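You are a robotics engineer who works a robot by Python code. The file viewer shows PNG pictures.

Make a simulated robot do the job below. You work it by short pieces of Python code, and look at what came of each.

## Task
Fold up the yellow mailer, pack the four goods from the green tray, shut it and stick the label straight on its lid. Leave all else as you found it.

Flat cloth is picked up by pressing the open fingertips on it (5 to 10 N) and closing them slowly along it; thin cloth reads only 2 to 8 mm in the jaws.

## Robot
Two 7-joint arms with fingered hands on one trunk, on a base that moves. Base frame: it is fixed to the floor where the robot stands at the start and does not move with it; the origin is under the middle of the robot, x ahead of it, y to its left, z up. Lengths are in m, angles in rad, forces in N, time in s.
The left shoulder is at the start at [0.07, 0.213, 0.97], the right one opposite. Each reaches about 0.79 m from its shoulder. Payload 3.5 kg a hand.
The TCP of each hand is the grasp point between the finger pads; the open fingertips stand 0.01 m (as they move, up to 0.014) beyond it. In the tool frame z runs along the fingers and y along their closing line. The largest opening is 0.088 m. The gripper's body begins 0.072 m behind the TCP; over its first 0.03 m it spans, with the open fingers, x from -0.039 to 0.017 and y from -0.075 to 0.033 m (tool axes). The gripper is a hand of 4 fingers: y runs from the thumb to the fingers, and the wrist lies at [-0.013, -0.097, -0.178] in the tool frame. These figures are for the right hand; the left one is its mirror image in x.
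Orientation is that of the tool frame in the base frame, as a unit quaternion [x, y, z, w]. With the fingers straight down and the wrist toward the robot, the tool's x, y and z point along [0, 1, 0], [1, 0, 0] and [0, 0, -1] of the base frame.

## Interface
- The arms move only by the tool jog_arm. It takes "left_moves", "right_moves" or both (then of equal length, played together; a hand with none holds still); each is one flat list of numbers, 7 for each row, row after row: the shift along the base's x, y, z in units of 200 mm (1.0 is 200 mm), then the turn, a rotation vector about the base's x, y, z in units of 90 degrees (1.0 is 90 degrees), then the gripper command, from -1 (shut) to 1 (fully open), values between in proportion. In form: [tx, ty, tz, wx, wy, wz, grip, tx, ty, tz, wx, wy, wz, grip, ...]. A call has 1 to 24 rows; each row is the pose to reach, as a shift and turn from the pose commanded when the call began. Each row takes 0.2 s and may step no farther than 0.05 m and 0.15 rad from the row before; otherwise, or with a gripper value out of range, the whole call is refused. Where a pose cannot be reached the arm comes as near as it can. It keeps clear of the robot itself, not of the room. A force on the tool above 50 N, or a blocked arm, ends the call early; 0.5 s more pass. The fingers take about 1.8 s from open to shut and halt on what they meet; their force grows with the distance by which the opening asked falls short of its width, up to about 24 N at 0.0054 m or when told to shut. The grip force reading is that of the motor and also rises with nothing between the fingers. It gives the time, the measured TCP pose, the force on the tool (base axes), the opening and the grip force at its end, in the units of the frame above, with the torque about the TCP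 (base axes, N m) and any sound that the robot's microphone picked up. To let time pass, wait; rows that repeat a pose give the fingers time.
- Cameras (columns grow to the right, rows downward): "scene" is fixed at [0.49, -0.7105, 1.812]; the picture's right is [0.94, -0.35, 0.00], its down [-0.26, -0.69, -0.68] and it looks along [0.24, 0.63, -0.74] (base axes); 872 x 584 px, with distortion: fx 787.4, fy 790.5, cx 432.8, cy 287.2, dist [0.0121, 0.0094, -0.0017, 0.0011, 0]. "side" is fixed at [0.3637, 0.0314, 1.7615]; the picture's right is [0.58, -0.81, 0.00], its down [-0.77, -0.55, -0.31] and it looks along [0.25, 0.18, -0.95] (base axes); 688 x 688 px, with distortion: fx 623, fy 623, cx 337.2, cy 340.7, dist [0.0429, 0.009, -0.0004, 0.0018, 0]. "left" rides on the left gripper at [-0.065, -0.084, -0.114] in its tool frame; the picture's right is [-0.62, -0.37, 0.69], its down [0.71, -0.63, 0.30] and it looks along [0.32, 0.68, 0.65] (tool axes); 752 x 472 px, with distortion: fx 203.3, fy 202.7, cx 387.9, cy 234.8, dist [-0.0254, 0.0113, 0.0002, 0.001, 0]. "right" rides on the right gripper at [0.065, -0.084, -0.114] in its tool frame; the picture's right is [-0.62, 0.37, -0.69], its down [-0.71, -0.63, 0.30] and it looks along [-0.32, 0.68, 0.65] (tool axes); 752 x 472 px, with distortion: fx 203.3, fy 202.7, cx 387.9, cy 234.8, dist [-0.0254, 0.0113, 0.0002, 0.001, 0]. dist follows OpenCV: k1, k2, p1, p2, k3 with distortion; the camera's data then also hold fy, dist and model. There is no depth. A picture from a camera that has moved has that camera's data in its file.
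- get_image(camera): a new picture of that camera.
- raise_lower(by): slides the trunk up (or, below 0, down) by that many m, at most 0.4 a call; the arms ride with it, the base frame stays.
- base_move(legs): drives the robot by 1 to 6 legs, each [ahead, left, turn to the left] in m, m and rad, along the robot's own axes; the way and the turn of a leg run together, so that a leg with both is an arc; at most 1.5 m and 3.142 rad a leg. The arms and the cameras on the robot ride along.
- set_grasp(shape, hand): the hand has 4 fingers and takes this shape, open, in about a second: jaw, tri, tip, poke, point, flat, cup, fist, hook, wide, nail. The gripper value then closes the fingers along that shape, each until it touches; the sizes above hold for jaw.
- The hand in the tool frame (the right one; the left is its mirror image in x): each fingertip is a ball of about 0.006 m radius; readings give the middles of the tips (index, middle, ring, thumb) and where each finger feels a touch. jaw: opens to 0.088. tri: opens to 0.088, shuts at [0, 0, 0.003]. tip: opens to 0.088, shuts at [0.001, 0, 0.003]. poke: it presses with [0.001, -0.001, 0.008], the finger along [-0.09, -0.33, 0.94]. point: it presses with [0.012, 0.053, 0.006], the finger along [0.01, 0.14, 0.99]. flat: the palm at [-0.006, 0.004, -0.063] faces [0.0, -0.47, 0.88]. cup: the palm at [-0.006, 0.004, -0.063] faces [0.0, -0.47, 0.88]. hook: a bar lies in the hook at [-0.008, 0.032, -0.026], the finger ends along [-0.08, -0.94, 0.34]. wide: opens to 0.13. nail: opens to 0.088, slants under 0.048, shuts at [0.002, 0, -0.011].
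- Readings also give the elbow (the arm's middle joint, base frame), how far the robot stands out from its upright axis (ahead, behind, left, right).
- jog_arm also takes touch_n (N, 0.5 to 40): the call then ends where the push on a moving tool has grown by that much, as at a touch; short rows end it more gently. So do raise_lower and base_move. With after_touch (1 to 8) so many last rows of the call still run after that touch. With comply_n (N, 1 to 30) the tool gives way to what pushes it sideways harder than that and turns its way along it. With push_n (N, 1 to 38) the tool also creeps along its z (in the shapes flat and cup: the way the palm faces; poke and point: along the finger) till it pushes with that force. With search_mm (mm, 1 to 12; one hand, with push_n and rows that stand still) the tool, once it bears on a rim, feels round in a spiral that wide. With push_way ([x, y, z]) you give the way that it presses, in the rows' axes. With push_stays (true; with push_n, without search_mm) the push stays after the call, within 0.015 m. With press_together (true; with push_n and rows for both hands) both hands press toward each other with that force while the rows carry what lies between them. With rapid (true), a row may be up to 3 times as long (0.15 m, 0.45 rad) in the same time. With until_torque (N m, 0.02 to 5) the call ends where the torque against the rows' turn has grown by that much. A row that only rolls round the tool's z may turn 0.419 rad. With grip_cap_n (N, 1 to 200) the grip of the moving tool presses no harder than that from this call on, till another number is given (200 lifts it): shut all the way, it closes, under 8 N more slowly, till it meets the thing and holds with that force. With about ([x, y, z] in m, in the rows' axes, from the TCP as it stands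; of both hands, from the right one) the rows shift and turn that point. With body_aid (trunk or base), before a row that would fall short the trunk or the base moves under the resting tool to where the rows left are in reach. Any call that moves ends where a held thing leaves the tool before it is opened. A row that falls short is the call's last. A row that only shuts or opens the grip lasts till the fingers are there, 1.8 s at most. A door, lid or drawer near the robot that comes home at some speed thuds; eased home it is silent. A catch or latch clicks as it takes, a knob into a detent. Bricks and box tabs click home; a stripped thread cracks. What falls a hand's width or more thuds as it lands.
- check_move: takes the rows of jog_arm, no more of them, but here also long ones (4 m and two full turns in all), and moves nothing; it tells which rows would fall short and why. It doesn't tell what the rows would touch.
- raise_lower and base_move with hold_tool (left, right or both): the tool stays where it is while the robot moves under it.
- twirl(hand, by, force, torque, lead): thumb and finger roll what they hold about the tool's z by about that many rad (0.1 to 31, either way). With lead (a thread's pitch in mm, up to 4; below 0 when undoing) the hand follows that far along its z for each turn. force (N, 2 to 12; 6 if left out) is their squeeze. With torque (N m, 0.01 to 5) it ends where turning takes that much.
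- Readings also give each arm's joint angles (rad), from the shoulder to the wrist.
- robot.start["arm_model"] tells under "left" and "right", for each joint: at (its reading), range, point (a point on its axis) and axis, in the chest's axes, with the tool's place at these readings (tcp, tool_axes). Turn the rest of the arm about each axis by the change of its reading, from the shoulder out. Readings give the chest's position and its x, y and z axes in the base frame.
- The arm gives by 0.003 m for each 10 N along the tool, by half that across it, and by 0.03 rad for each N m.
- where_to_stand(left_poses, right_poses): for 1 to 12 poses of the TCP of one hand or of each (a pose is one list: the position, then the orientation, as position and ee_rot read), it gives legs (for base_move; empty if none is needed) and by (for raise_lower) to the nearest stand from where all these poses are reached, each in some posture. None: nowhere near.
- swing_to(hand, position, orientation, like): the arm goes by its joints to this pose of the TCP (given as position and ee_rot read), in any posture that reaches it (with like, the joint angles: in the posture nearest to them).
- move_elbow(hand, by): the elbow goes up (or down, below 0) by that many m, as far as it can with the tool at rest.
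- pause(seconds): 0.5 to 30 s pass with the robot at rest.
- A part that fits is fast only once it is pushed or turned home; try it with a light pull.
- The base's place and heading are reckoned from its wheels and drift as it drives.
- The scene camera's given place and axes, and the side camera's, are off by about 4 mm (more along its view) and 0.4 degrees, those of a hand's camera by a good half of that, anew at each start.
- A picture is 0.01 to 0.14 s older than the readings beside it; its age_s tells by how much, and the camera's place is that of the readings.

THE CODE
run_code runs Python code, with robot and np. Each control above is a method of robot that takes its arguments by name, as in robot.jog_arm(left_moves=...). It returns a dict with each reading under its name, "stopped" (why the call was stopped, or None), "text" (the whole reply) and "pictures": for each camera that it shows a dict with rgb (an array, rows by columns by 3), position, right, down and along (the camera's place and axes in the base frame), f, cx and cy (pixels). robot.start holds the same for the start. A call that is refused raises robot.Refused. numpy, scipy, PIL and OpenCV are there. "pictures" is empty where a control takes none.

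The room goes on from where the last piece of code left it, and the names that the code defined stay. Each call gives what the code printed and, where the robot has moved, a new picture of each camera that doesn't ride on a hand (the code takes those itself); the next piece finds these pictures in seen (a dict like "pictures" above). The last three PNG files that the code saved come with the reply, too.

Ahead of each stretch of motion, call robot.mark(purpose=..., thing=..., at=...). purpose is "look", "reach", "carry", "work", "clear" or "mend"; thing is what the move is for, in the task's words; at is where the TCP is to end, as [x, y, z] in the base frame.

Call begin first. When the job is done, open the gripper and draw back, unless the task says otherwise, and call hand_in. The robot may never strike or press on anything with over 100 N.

Request:
begin()

```text
The code runs in /workdir/runs/start0.
time_s: 0.0
left_position: [0.518, 0.2201, 0.9498]
left_ee_rot: [0.707, 0.707, 0.0, 0.0]
left_contact_force: [0.3, 0.4, 0.3]
left_torque: [0.0, 0.03, 0.01]
left_gripper_width: 0.0874
left_grasp_force: 0.0
left_shape: jaw
left_fingertips: [[-0.005, 0.0485, 0.002], [0.0094, 0.0505, 0.0036], [0.0239, 0.05, 0.0001], [0.0, -0.0516, 0.0001]]
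left_joint angles: [2.964, 0.044, -0.033, 1.932, 0.005, -0.384, -0.056]
left_elbow: [0.1509, 0.2284, 1.2569]
right_position: [0.4405, -0.1589, 0.9284]
right_ee_rot: [0.707, 0.708, -0.001, -0.001]
right_contact_force: [0.7, 0.3, -0.2]
right_torque: [0.03, 0.02, -0.03]
right_gripper_width: 0.0876
right_grasp_force: 0.0
right_shape: jaw
right_fingertips: [[0.0049, 0.0494, 0.0026], [-0.0091, 0.0498, 0.0027], [-0.0233, 0.0503, -0.0003], [0.0001, -0.0505, 0.0005]]
right_joint angles: [2.964, 0.429, 0.623, 2.231, 0.742, -0.225, -0.005]
right_elbow: [0.1417, -0.3205, 1.2374]
trunk travel left (down, up): [-0.533, 0.307]
robot x, y, heading: [-0.001, 0.0013, -0.001]
stands out: [0.581, 0.265, 0.273, 0.393]
chest position: [0.003, -0.0003, 0.9706]
chest axes: [[1.0, 0.0, -0.0023], [0.0, 1.0, 0.0001], [0.0023, -0.0001, 1.0]]
at 0 s; pictures: scene, side
```

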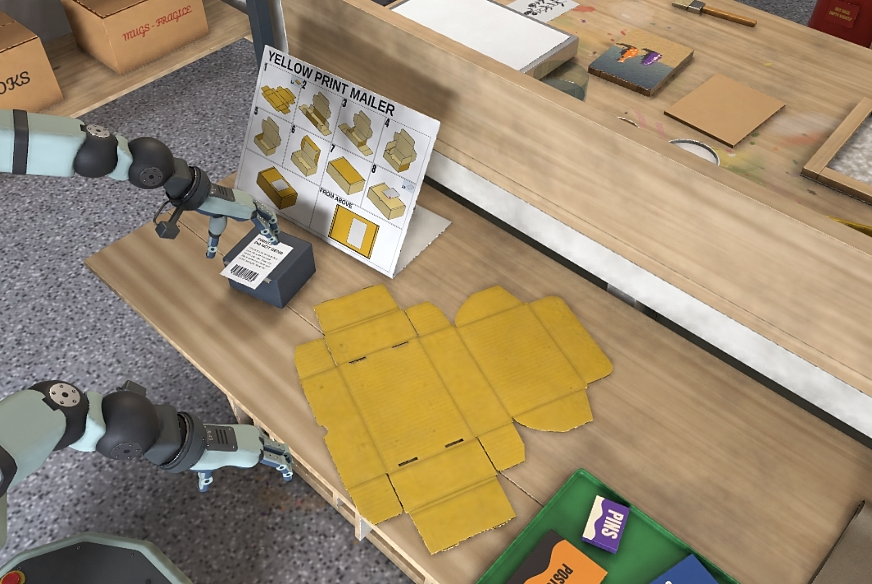

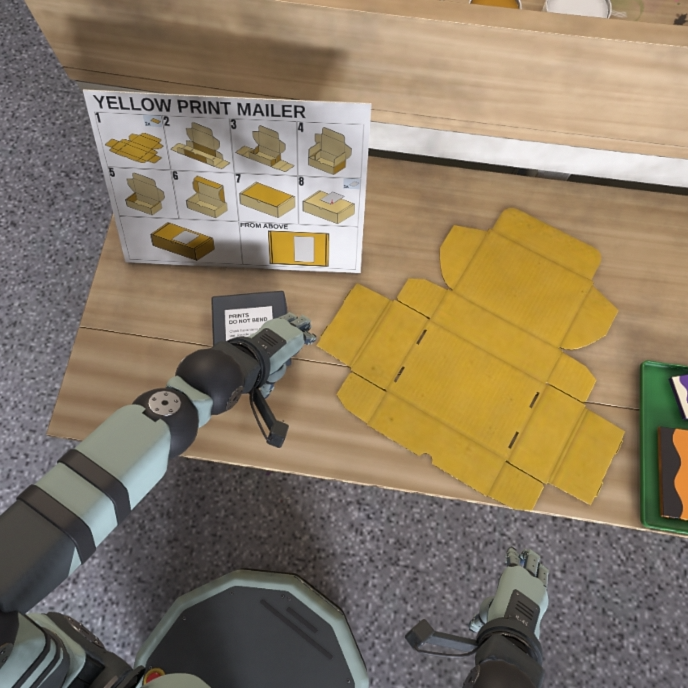

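```python
from PIL import Image
import cv2, json
print(robot.start.keys())
P=robot.start['pictures']
for k,v in P.items():
    print(k,{a:(b if a!='rgb' else b.shape) for a,b in v.items()})
def up(img,box,s,name):
    im=Image.fromarray(img).crop(box); im=im.resize((int(im.width*s),int(im.height*s)),Image.LANCZOS); im.save(name)
up(P['side']['rgb'],(75,80,385,285),4.5,'a.png')
up(P['scene']['rgb'],(220,35,460,290),4.5,'b.png')
print(robot.start['arm_model'])
print(robot.start['text'])
```

```text
dict_keys(['stopped', 'text', 'time_s', 'left_position', 'left_ee_rot', 'left_contact_force', 'left_torque', 'left_gripper_width', 'left_grasp_force', 'left_shape', 'left_fingertips', 'left_joint angles', 'left_elbow', 'right_position', 'right_ee_rot', 'right_contact_force', 'right_torque', 'right_gripper_width', 'right_grasp_force', 'right_shape', 'right_fingertips', 'right_joint angles', 'right_elbow', 'trunk travel left (down, up)', 'robot x, y, heading', 'stands out', 'chest position', 'chest axes', 'pictures', 'arm_model'])
scene {'position': array([ 0.49  , -0.7105,  1.812 ]), 'right': array([ 0.9359, -0.3522,  0.    ]), 'down': array([-0.2592, -0.6889, -0.677 ]), 'along': array([ 0.2384,  0.6336, -0.736 ]), 'f': 787.4, 'cx': 432.8, 'cy': 287.2, 'fy': 790.5, 'dist': array([ 0.0121,  0.0094, -0.0017,  0.0011,  0.    ]), 'model': 'radial', 'age_s': 0.098, 'rgb': (584, 872, 3)}
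right {'position': array([ 0.3578, -0.0939,  1.0431]), 'right': array([ 0.3684, -0.6191,  0.6936]), 'down': array([-0.6309, -0.7144, -0.3026]), 'along': array([ 0.6828, -0.3261, -0.6537]), 'f': 203.3, 'cx': 387.9, 'cy': 234.8, 'fy': 202.7, 'dist': array([-0.0254,  0.0113,  0.0002,  0.001 ,  0.    ]), 'model': 'radial', 'age_s': 0.114, 'rgb': (472, 752, 3)}
left {'position': array([0.4349, 0.1561, 1.0617]), 'right': array([-0.3701, -0.6196, -0.6922]), 'down': array([-0.6296,  0.7152, -0.3035]), 'along': array([ 0.6831,  0.3235, -0.6548]), 'f': 203.3, 'cx': 387.9, 'cy': 234.8, 'fy': 202.7, 'dist': array([-0.0254,  0.0113,  0.0002,  0.001 ,  0.    ]), 'model': 'radial', 'age_s': 0.121, 'rgb': (472, 752, 3)}
side {'position': array([0.3637, 0.0314, 1.7615]), 'right': array([ 0.5802, -0.8145,  0.    ]), 'down': array([-0.7737, -0.5512, -0.3124]), 'along': array([ 0.2545,  0.1813, -0.9499]), 'f': 623.0, 'cx': 337.2, 'cy': 340.7, 'fy': 623.0, 'dist': array([ 0.0429,  0.009 , -0.0004,  0.0018,  0.    ]), 'model': 'radial', 'age_s': 0.11, 'rgb': (688, 688, 3)}
{'left': {'at': [2.96322, 0.04311, -0.03246, 1.9319, 0.00576, -0.38345, -0.05585], 'range': [[-1.15192, 2.96706], [-0.40143, 2.56563], [-2.56563, 2.56563], [0.03491, 2.51327], [-1.46608, 1.46608], [-2.00713, 2.00713], [-3.00197, 3.00197]], 'point': [[0.0678, 0.1455, 0.0003], [0.0678, 0.213, 0.0003], [0.0833, 0.2168, 0.0874], [0.1478, 0.2267, 0.2855], [0.3529, 0.2315, 0.1967], [0.4149, 0.233, 0.1596], [0.4482, 0.233, 0.1158]], 'axis': [[0.0, -1.0, 0.0001], [-0.9846, 0.0, 0.1751], [-0.1749, -0.0432, -0.9836], [-0.0395, 0.9985, -0.0369], [0.5112, 0.0519, 0.8579], [0.0444, -0.9984, 0.0339], [-0.6046, 0.0002, 0.7965]], 'slides': [False, False, False, False, False, False, False], 'tcp': [0.5124, 0.2204, -0.0179], 'tool_axes': [[0.0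, 1.0, -0.0002], [1.0, 0.0, 0.0036], [0.0036, -0.0002, -1.0]]}, 'right': {'at': [2.96444, 0.43005, 0.62308, 2.23071, 0.74159, -0.2255, -0.00454], 'range': [[-1.15192, 2.96706], [-0.40143, 2.56563], [-2.56563, 2.56563], [0.03491, 2.51327], [-1.46608, 1.46608], [-2.00713, 2.00713], [-3.00197, 3.00197]], 'point': [[0.0678, -0.1453, 0.0003], [0.0678, -0.2128, 0.0003], [0.0818, -0.2497, 0.0796], [0.1388, -0.3205, 0.2673], [0.2833, -0.1711, 0.1851], [0.3388, -0.1712, 0.1387], [0.372, -0.1712, 0.0949]], 'axis': [[0.0, -1.0, 0.0001], [0.9847, 0.0, -0.174], [0.1582, -0.4169, 0.8951], [-0.5157, 0.7382, 0.4349], [-0.6411, 0.0042, -0.7674], [-0.0036, -1.0, -0.0025], [0.6047, -0.0002, -0.7965]], 'slides': [False, False, False, False, False, False, False], 'tcp': [0.4363, -0.1586, -0.0387], 'tool_axes': [[0.0, 1.0, -0.0002], [1.0, 0.0, 0.0036], [0.0036, -0.0002, -1.0]]}}
time_s: 0.0
left_position: [0.518, 0.2201, 0.9498]
left_ee_rot: [0.707, 0.707, 0.0, 0.0]
left_contact_force: [0.3, 0.4, 0.3]
left_torque: [0.0, 0.03, 0.01]
left_gripper_width: 0.0874
left_grasp_force: 0.0
left_shape: jaw
left_fingertips: [[-0.005, 0.0485, 0.002], [0.0094, 0.0505, 0.0036], [0.0239, 0.05, 0.0001], [0.0, -0.0516, 0.0001]]
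left_joint angles: [2.964, 0.044, -0.033, 1.932, 0.005, -0.384, -0.056]
left_elbow: [0.1509, 0.2284, 1.2569]
right_position: [0.4405, -0.1589, 0.9284]
right_ee_rot: [0.707, 0.708, -0.001, -0.001]
right_contact_force: [0.7, 0.3, -0.2]
right_torque: [0.03, 0.02, -0.03]
right_gripper_width: 0.0876
right_grasp_force: 0.0
right_shape: jaw
right_fingertips: [[0.0049, 0.0494, 0.0026], [-0.0091, 0.0498, 0.0027], [-0.0233, 0.0503, -0.0003], [0.0001, -0.0505, 0.0005]]
right_joint angles: [2.964, 0.429, 0.623, 2.231, 0.742, -0.225, -0.005]
right_elbow: [0.1417, -0.3205, 1.2374]
trunk travel left (down, up): [-0.533, 0.307]
robot x, y, heading: [-0.001, 0.0013, -0.001]
stands out: [0.581, 0.265, 0.273, 0.393]
chest position: [0.003, -0.0003, 0.9706]
chest axes: [[1.0, 0.0, -0.0023], [0.0, 1.0, 0.0001], [0.0023, -0.0001, 1.0]]
at 0 s; pictures: a.png, b.png
```

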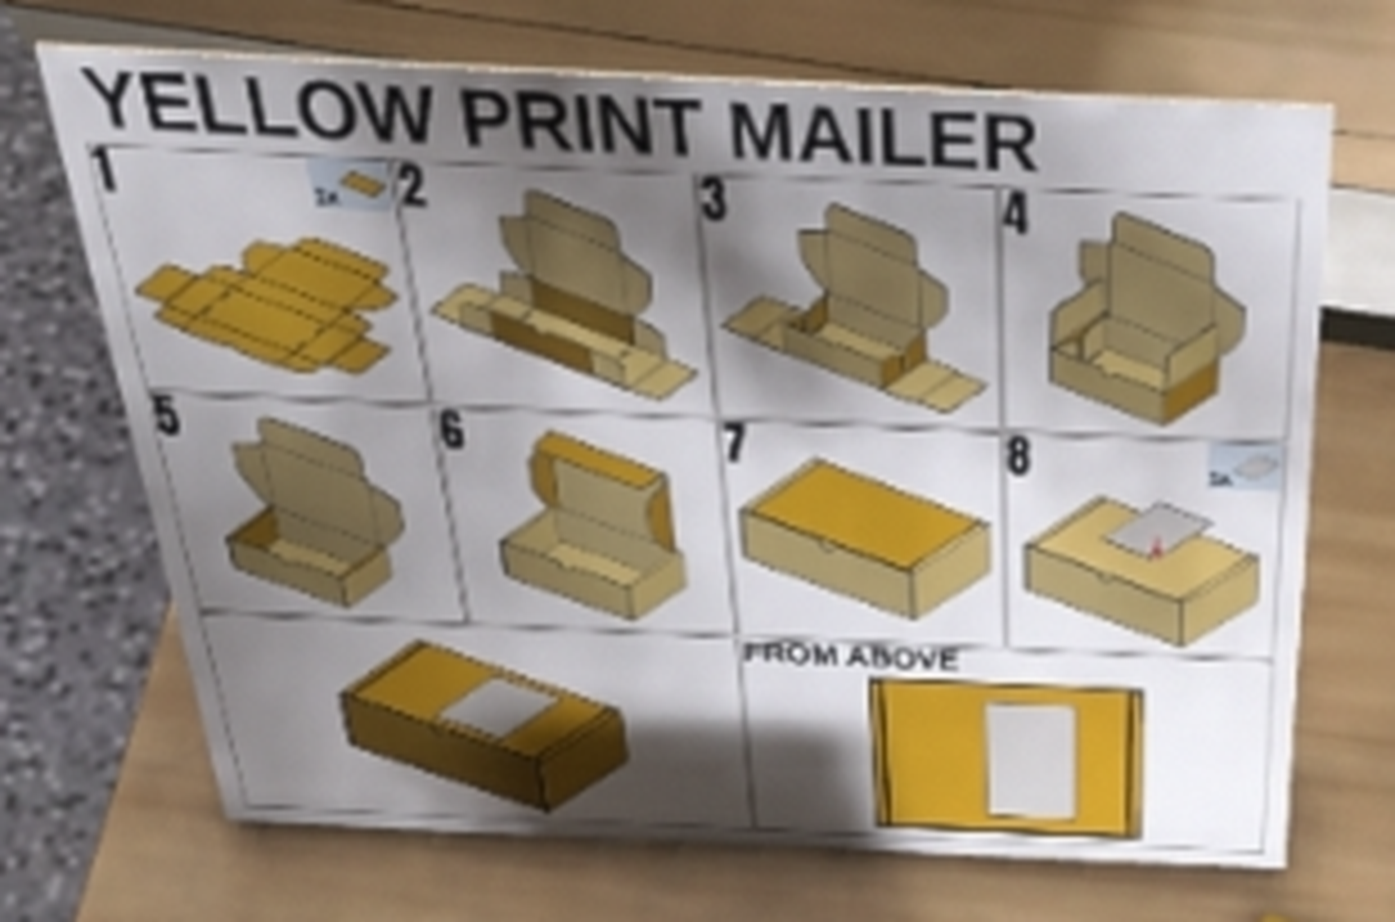

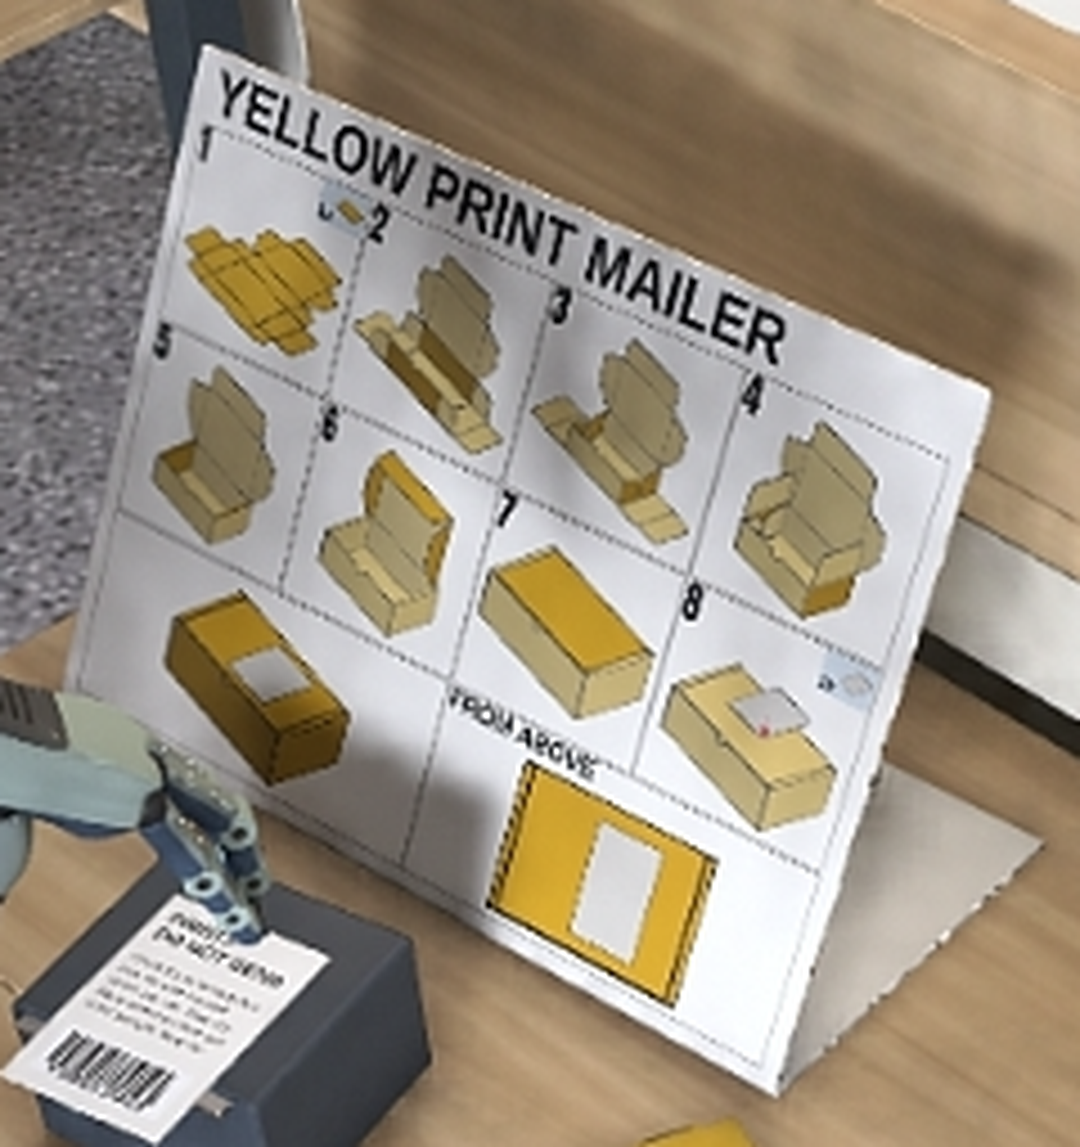

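```python
up(P['left']['rgb'],(0,0,752,472),2,'a.png')
up(P['right']['rgb'],(0,0,752,472),2,'b.png')
up(P['scene']['rgb'],(280,270,730,584),3.2,'c.png')
```

```text
at 0 s; pictures: a.png, b.png, c.png
```

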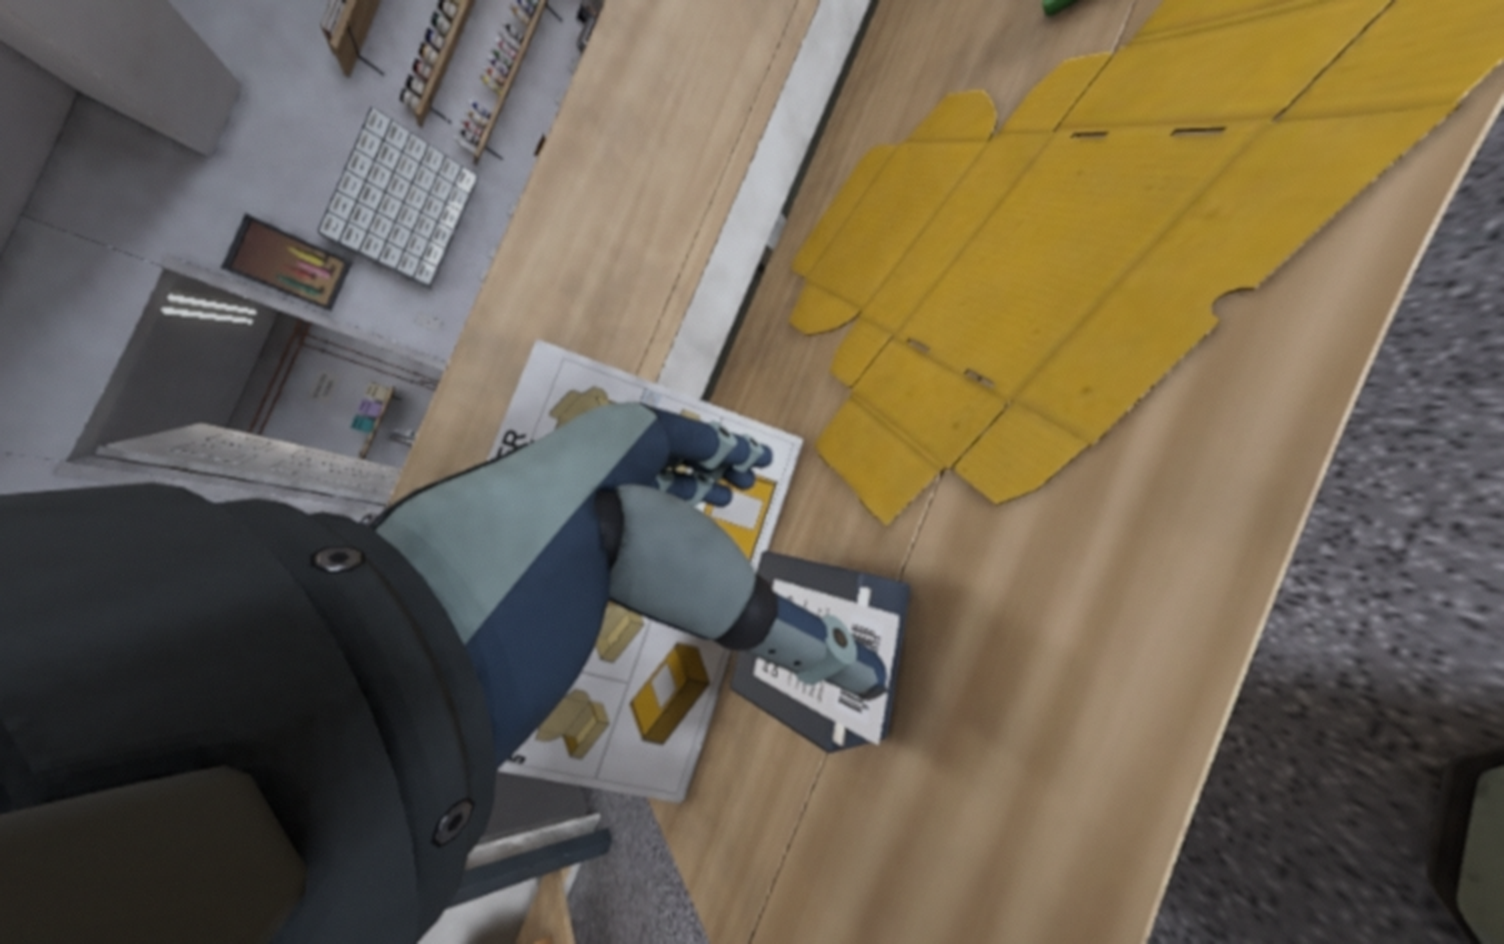

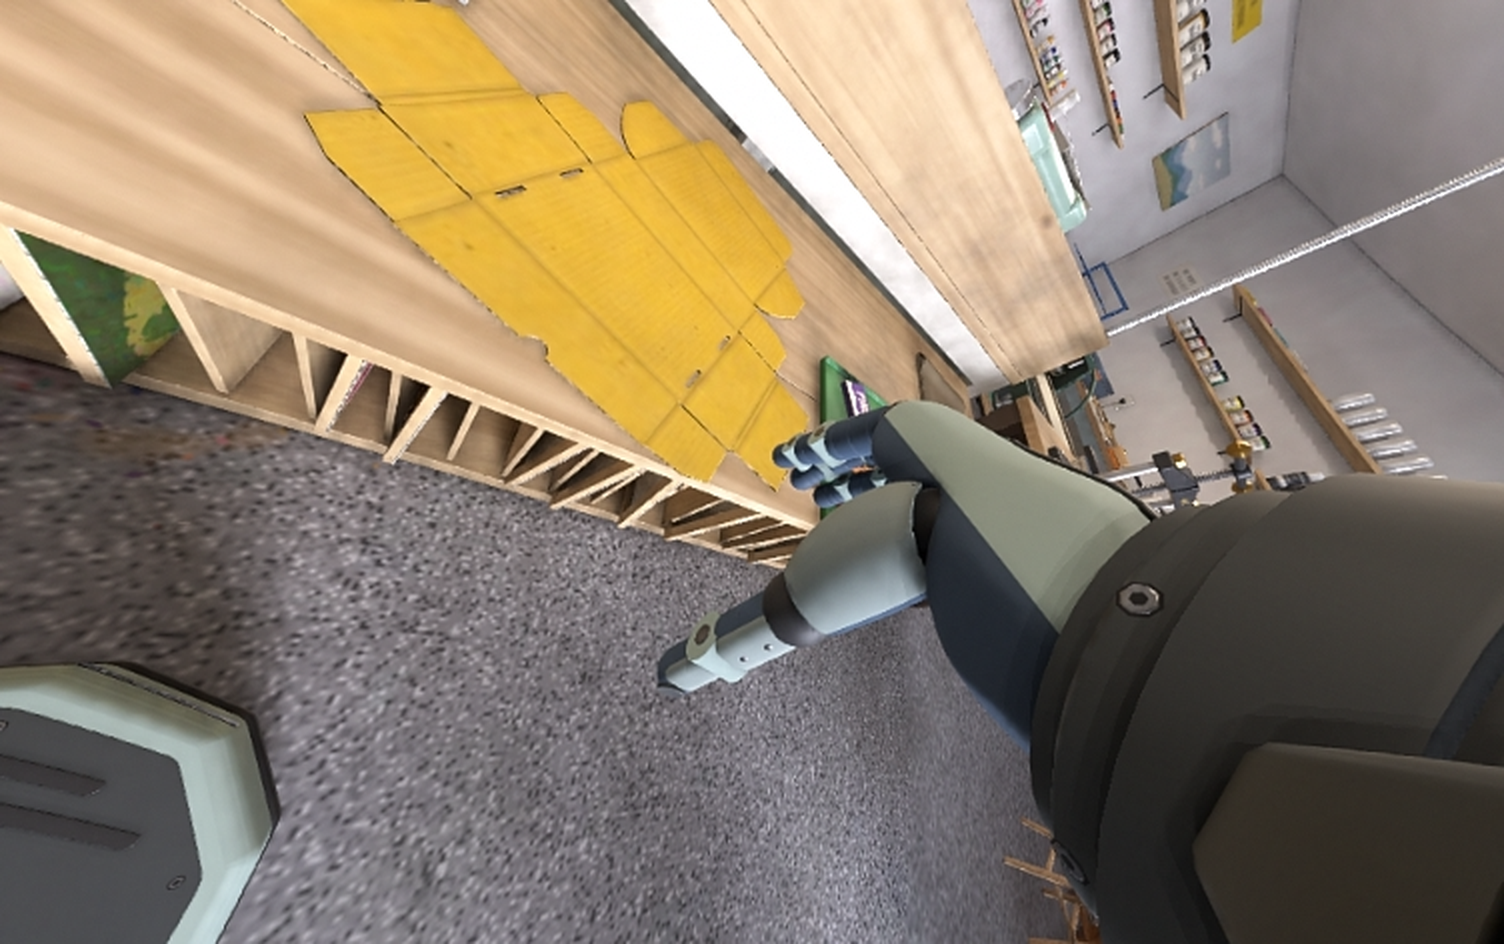

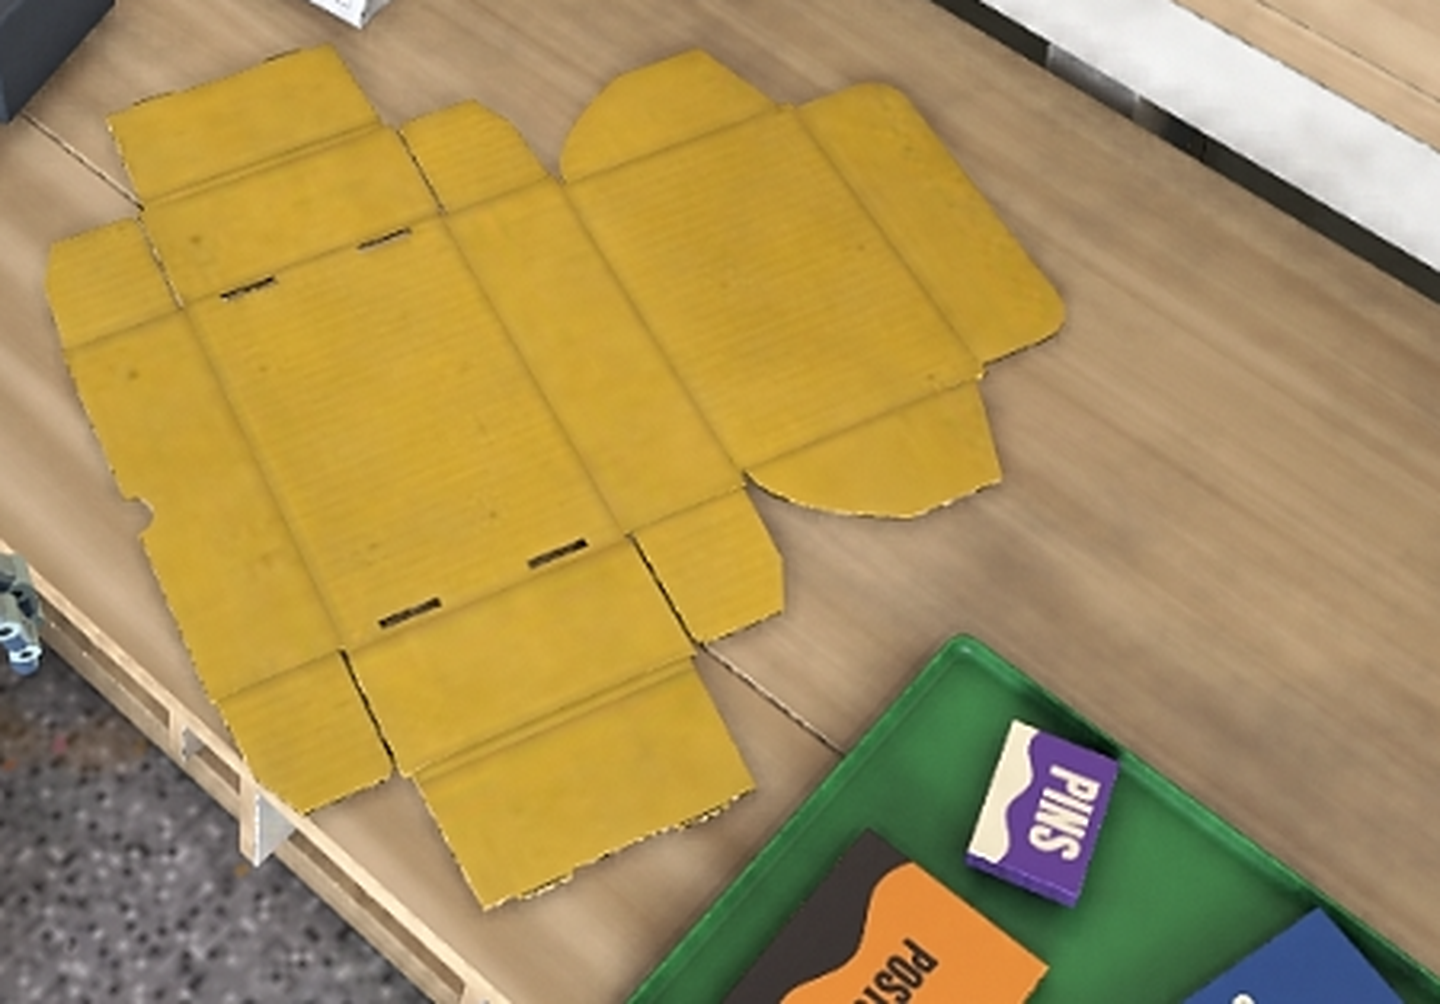

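```python
up(P['side']['rgb'],(300,190,688,540),3.6,'a.png')
up(P['scene']['rgb'],(190,190,340,320),8,'b.png')
up(P['side']['rgb'],(190,270,340,400),8,'c.png')
```

```text
at 0 s; pictures: a.png, b.png, c.png
```

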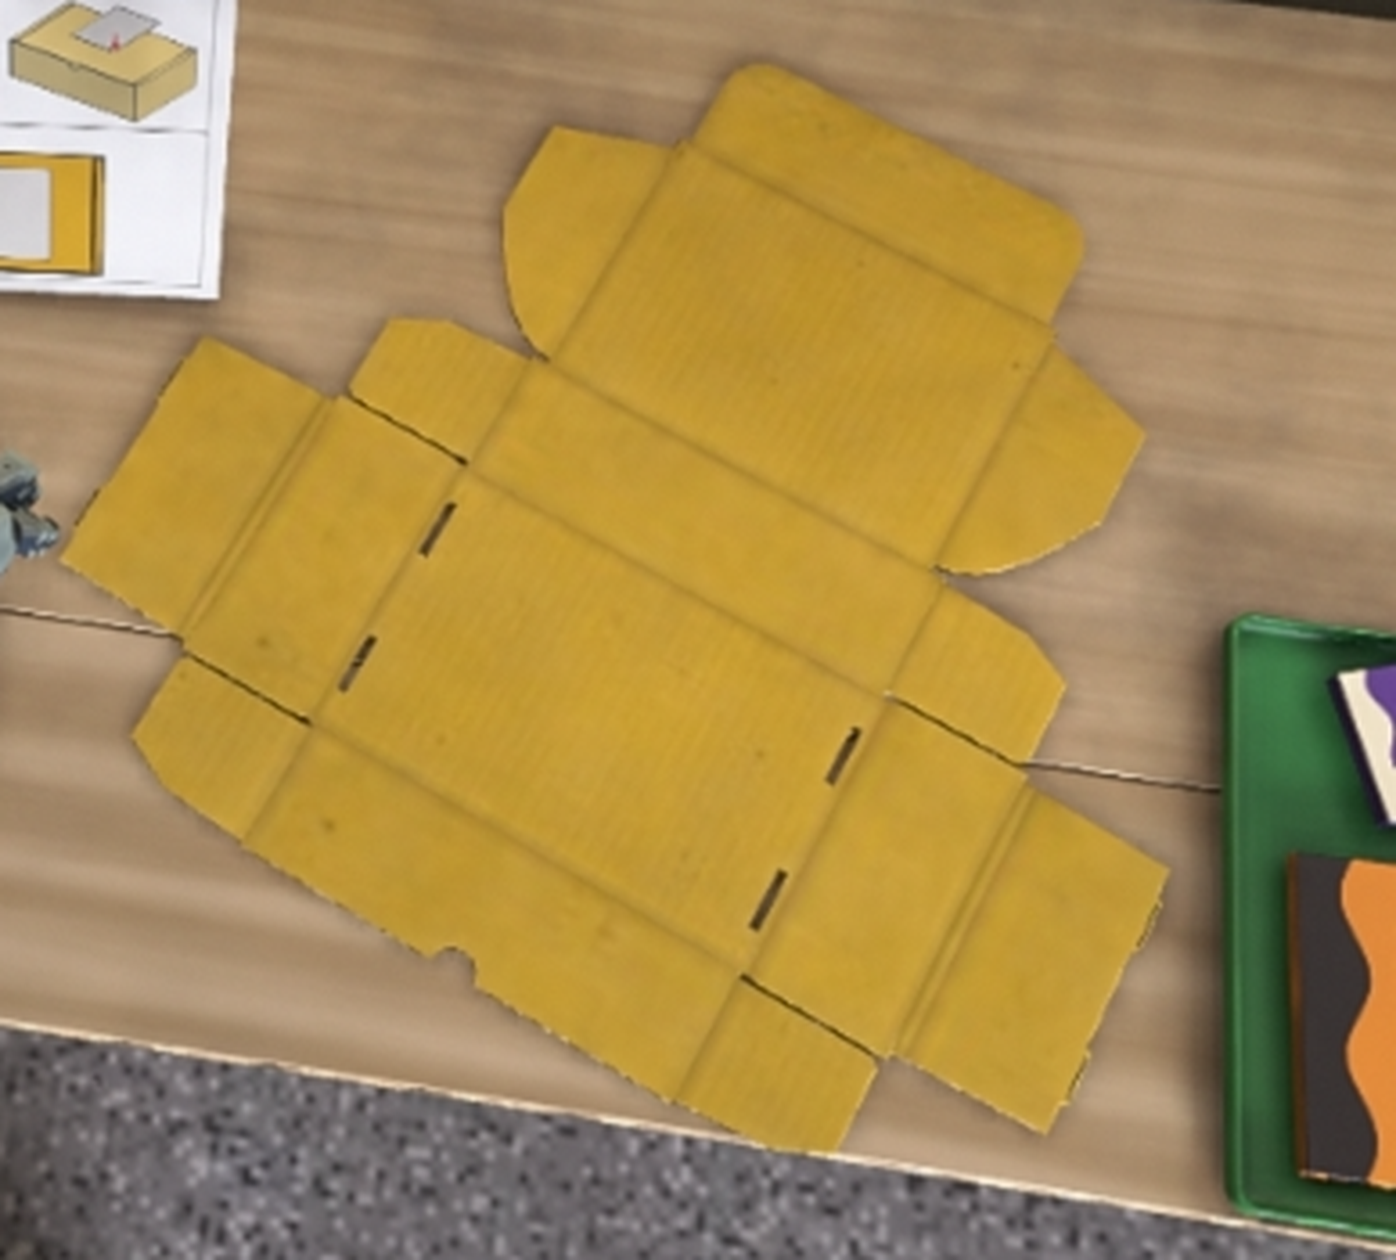

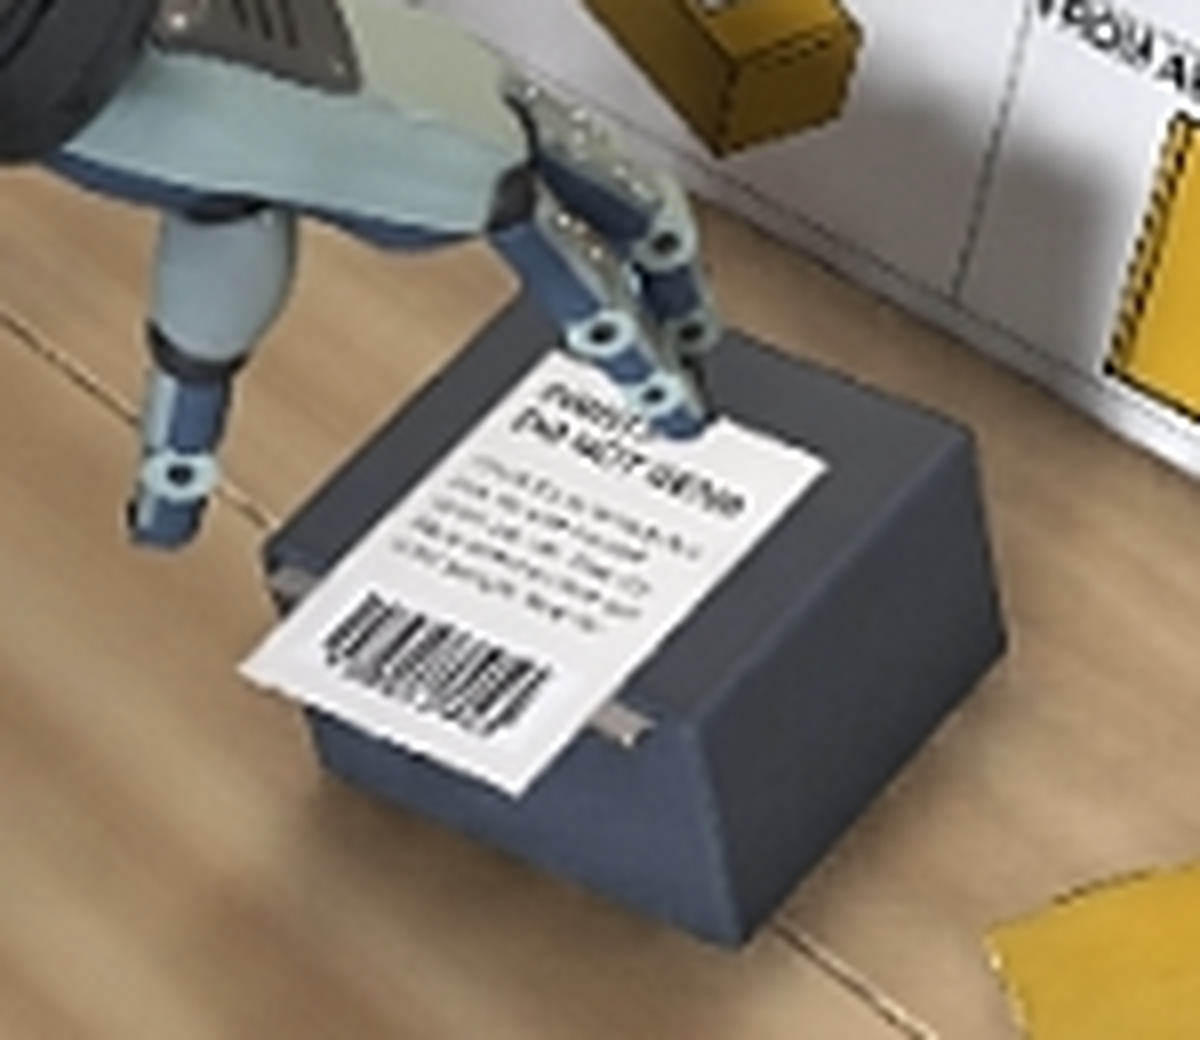

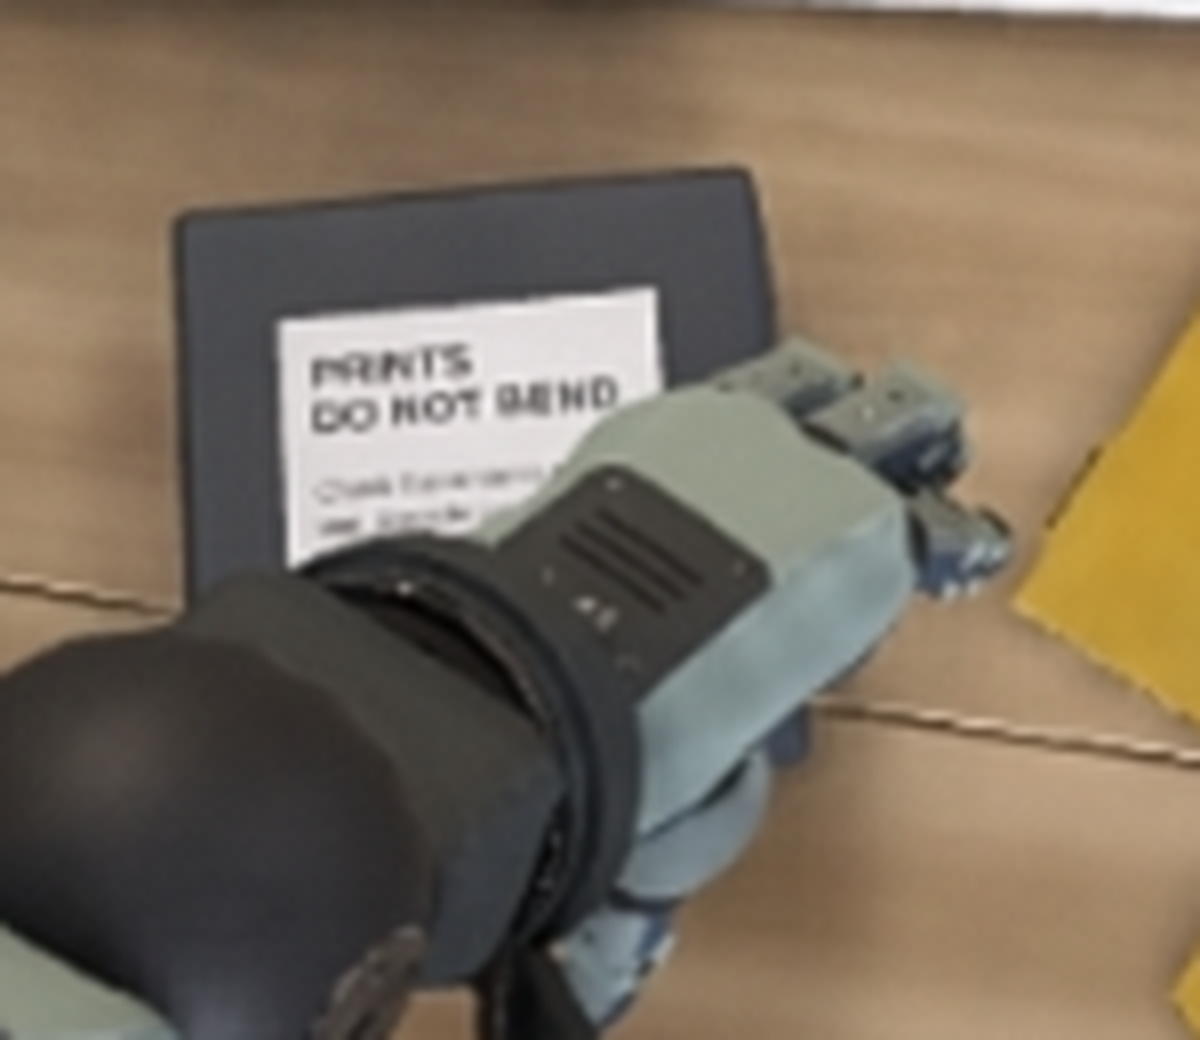

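```python
from scipy.spatial.transform import Rotation as Rot
np.set_printoptions(precision=4,suppress=True,linewidth=160)
def Kof(c): return np.array([[c['f'],0,c['cx']],[0,c.get('fy',c['f']),c['cy']],[0,0,1.]])
def Rof(c):
    M=np.array([c['right'],c['down'],c['along']],float); u,s,vt=np.linalg.svd(M); return u@vt
def ray(c,uv):
    p=cv2.undistortPointsIter(np.array([[uv]],float),Kof(c),np.array(c['dist'],float),None,None,(3,50,1e-9))[0,0]
    d=Rof(c).T@np.array([p[0],p[1],1.]); return np.array(c['position'],float),d/np.linalg.norm(d)
def proj(c,X):
    X=np.atleast_2d(X).astype(float); Y=(X-c['position'])@Rof(c).T
    x=Y[:,0]/Y[:,2]; y=Y[:,1]/Y[:,2]; k1,k2,p1,p2,k3=c['dist']; r2=x*x+y*y
    f=1+k1*r2+k2*r2**2+k3*r2**3
    xd=x*f+2*p1*x*y+p2*(r2+2*x*x); yd=y*f+p1*(r2+2*y*y)+2*p2*x*y
    o=np.stack([c['f']*xd+c['cx'],c.get('fy',c['f'])*yd+c['cy']],1); o[Y[:,2]<=0.005]=-1e4
    return o
def onz(c,uv,z):
    o,d=ray(c,uv); return o+d*(z-o[2])/d[2]
def tri(*obs):
    A=np.zeros((3,3));b=np.zeros(3);rs=[]
    for c,uv in obs:
        o,d=ray(c,uv); M=np.eye(3)-np.outer(d,d); A+=M;b+=M@o;rs.append((o,M))
    X=np.linalg.solve(A,b); return X,[round(float(np.linalg.norm(M@(X-o))),4) for o,M in rs]
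sc=lambda u,v:(280+(u+.5)/3.2-.5,270+(v+.5)/3.2-.5)
sd=lambda u,v:(300+(u+.5)/3.6-.5,190+(v+.5)/3.6-.5)
hh=lambda u,v:((u+.5)/2-.5,(v+.5)/2-.5)
pts={'slotLF':((248,289),(357,664),(979,377),(511,191)),'slotLB':((385,239),(437,529),(918,346),(571,174)),
'slotRF':((409,613),(769,900),(1198,131),(694,378)),'slotRB':((557,554),(843,756),(1089,135),(725,343)),
'inLF':((108,119),(62,561),(888,525),None),'inLB':((331,44),(205,338),(818,447),None),
'inRF':((486,909),(1047,1134),None,None),'inRB':((755,790),(1169,871),None,None),
'dustL':((699,49),(555,127),None,None),'dustR':((1001,480),(1145,435),None,None)}
for k,(a,b,c,d) in pts.items():
    print(k,tri((P['scene'],sc(*a)),(P['side'],sd(*b))))
    if c and d: print('   hands',tri((P['left'],hh(*c)),(P['right'],hh(*d))), tri((P['scene'],sc(*a)),(P['side'],sd(*b)),(P['left'],hh(*c)),(P['right'],hh(*d))))
```

```text
slotLF (array([0.656 , 0.1082, 0.7282]), [0.0032, 0.0032])
   hands (array([0.6567, 0.1037, 0.7382]), [0.0013, 0.0013]) (array([0.6554, 0.1044, 0.7373]), [0.0028, 0.0057, 0.003, 0.0005])
slotLB (array([0.7357, 0.1145, 0.7278]), [0.0038, 0.0038])
   hands (array([0.7366, 0.1106, 0.7353]), [0.0013, 0.0013]) (array([0.7347, 0.1111, 0.7354]), [0.0032, 0.0057, 0.0027, 0.0007])
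slotRF (array([ 0.6721, -0.1074,  0.7279]), [0.003, 0.003])
   hands (array([ 0.6725, -0.1097,  0.7396]), [0.0002, 0.0002]) (array([ 0.6713, -0.1095,  0.7382]), [0.0032, 0.0059, 0.0021, 0.0017])
slotRB (array([ 0.7517, -0.1014,  0.7261]), [0.0034, 0.0034])
   hands (array([ 0.7527, -0.1049,  0.7377]), [0.0004, 0.0004]) (array([ 0.75  , -0.1039,  0.7375]), [0.0035, 0.0065, 0.0025, 0.0017])
inLF (array([0.6164, 0.2533, 0.7272]), [0.0033, 0.0033])
inLB (array([0.7538, 0.2645, 0.7259]), [0.0038, 0.0038])
inRF (array([ 0.6547, -0.2587,  0.7257]), [0.0036, 0.0036])
inRB (array([ 0.7916, -0.2487,  0.7242]), [0.0034, 0.0034])
dustL (array([0.9552, 0.185 , 0.7253]), [0.0035, 0.0035])
dustR (array([ 0.9781, -0.14  ,  0.7244]), [0.004, 0.004])
at 0 s; pictures: none, as the robot has not moved
```

```python
def ortho(c,z,xr,yr,res=0.001,O=None,th=0,grid=0.05):
    # picture: up = +x (local), left = +y (local)
    xs=np.arange(xr[1],xr[0],-res); ys=np.arange(yr[1],yr[0],-res)
    X,Y=np.meshgrid(xs,ys,indexing='ij')
    if O is not None:
        Xw=O[0]+np.cos(th)*X-np.sin(th)*Y; Yw=O[1]+np.sin(th)*X+np.cos(th)*Y
    else: Xw,Yw=X,Y
    uv=proj(c,np.stack([Xw.ravel(),Yw.ravel(),np.full(X.size,z)],1)).reshape(*X.shape,2).astype(np.float32)
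    im=cv2.remap(c['rgb'],uv[...,0],uv[...,1],cv2.INTER_CUBIC)
    if grid:
        ov=im.copy()
        for x in np.arange(np.ceil(xr[0]/grid)*grid,xr[1],grid):
            r=int(round((xr[1]-x)/res)); cv2.line(ov,(0,r),(im.shape[1],r),(0,255,255),1); cv2.putText(im,'%.2f'%x,(2,r-2),0,0.45,(255,0,0),1);cv2.putText(ov,'%.2f'%x,(2,r-2),0,0.45,(255,0,0),1)
        for y in np.arange(np.ceil(yr[0]/grid)*grid,yr[1],grid):
            r=int(round((yr[1]-y)/res)); cv2.line(ov,(r,0),(r,im.shape[0]),(0,255,255),1); cv2.putText(im,'%.2f'%y,(r+2,12),0,0.45,(255,0,0),1);cv2.putText(ov,'%.2f'%y,(r+2,12),0,0.45,(255,0,0),1)
        im=cv2.addWeighted(im,0.7,ov,0.3,0)
    return im
def sv(im,n): Image.fromarray(im).save(n)
sv(ortho(P['scene'],0.737,(0.1,1.3),(-0.75,0.75),0.001,grid=0.1),'a.png')
sv(ortho(P['side'],0.737,(0.1,1.3),(-0.75,0.75),0.001,grid=0.1),'b.png')
sv(ortho(P['left'],0.737,(0.1,1.3),(-0.75,0.75),0.001,grid=0.1),'c.png')
```

```text
at 0 s; pictures: a.png, b.png, c.png
```

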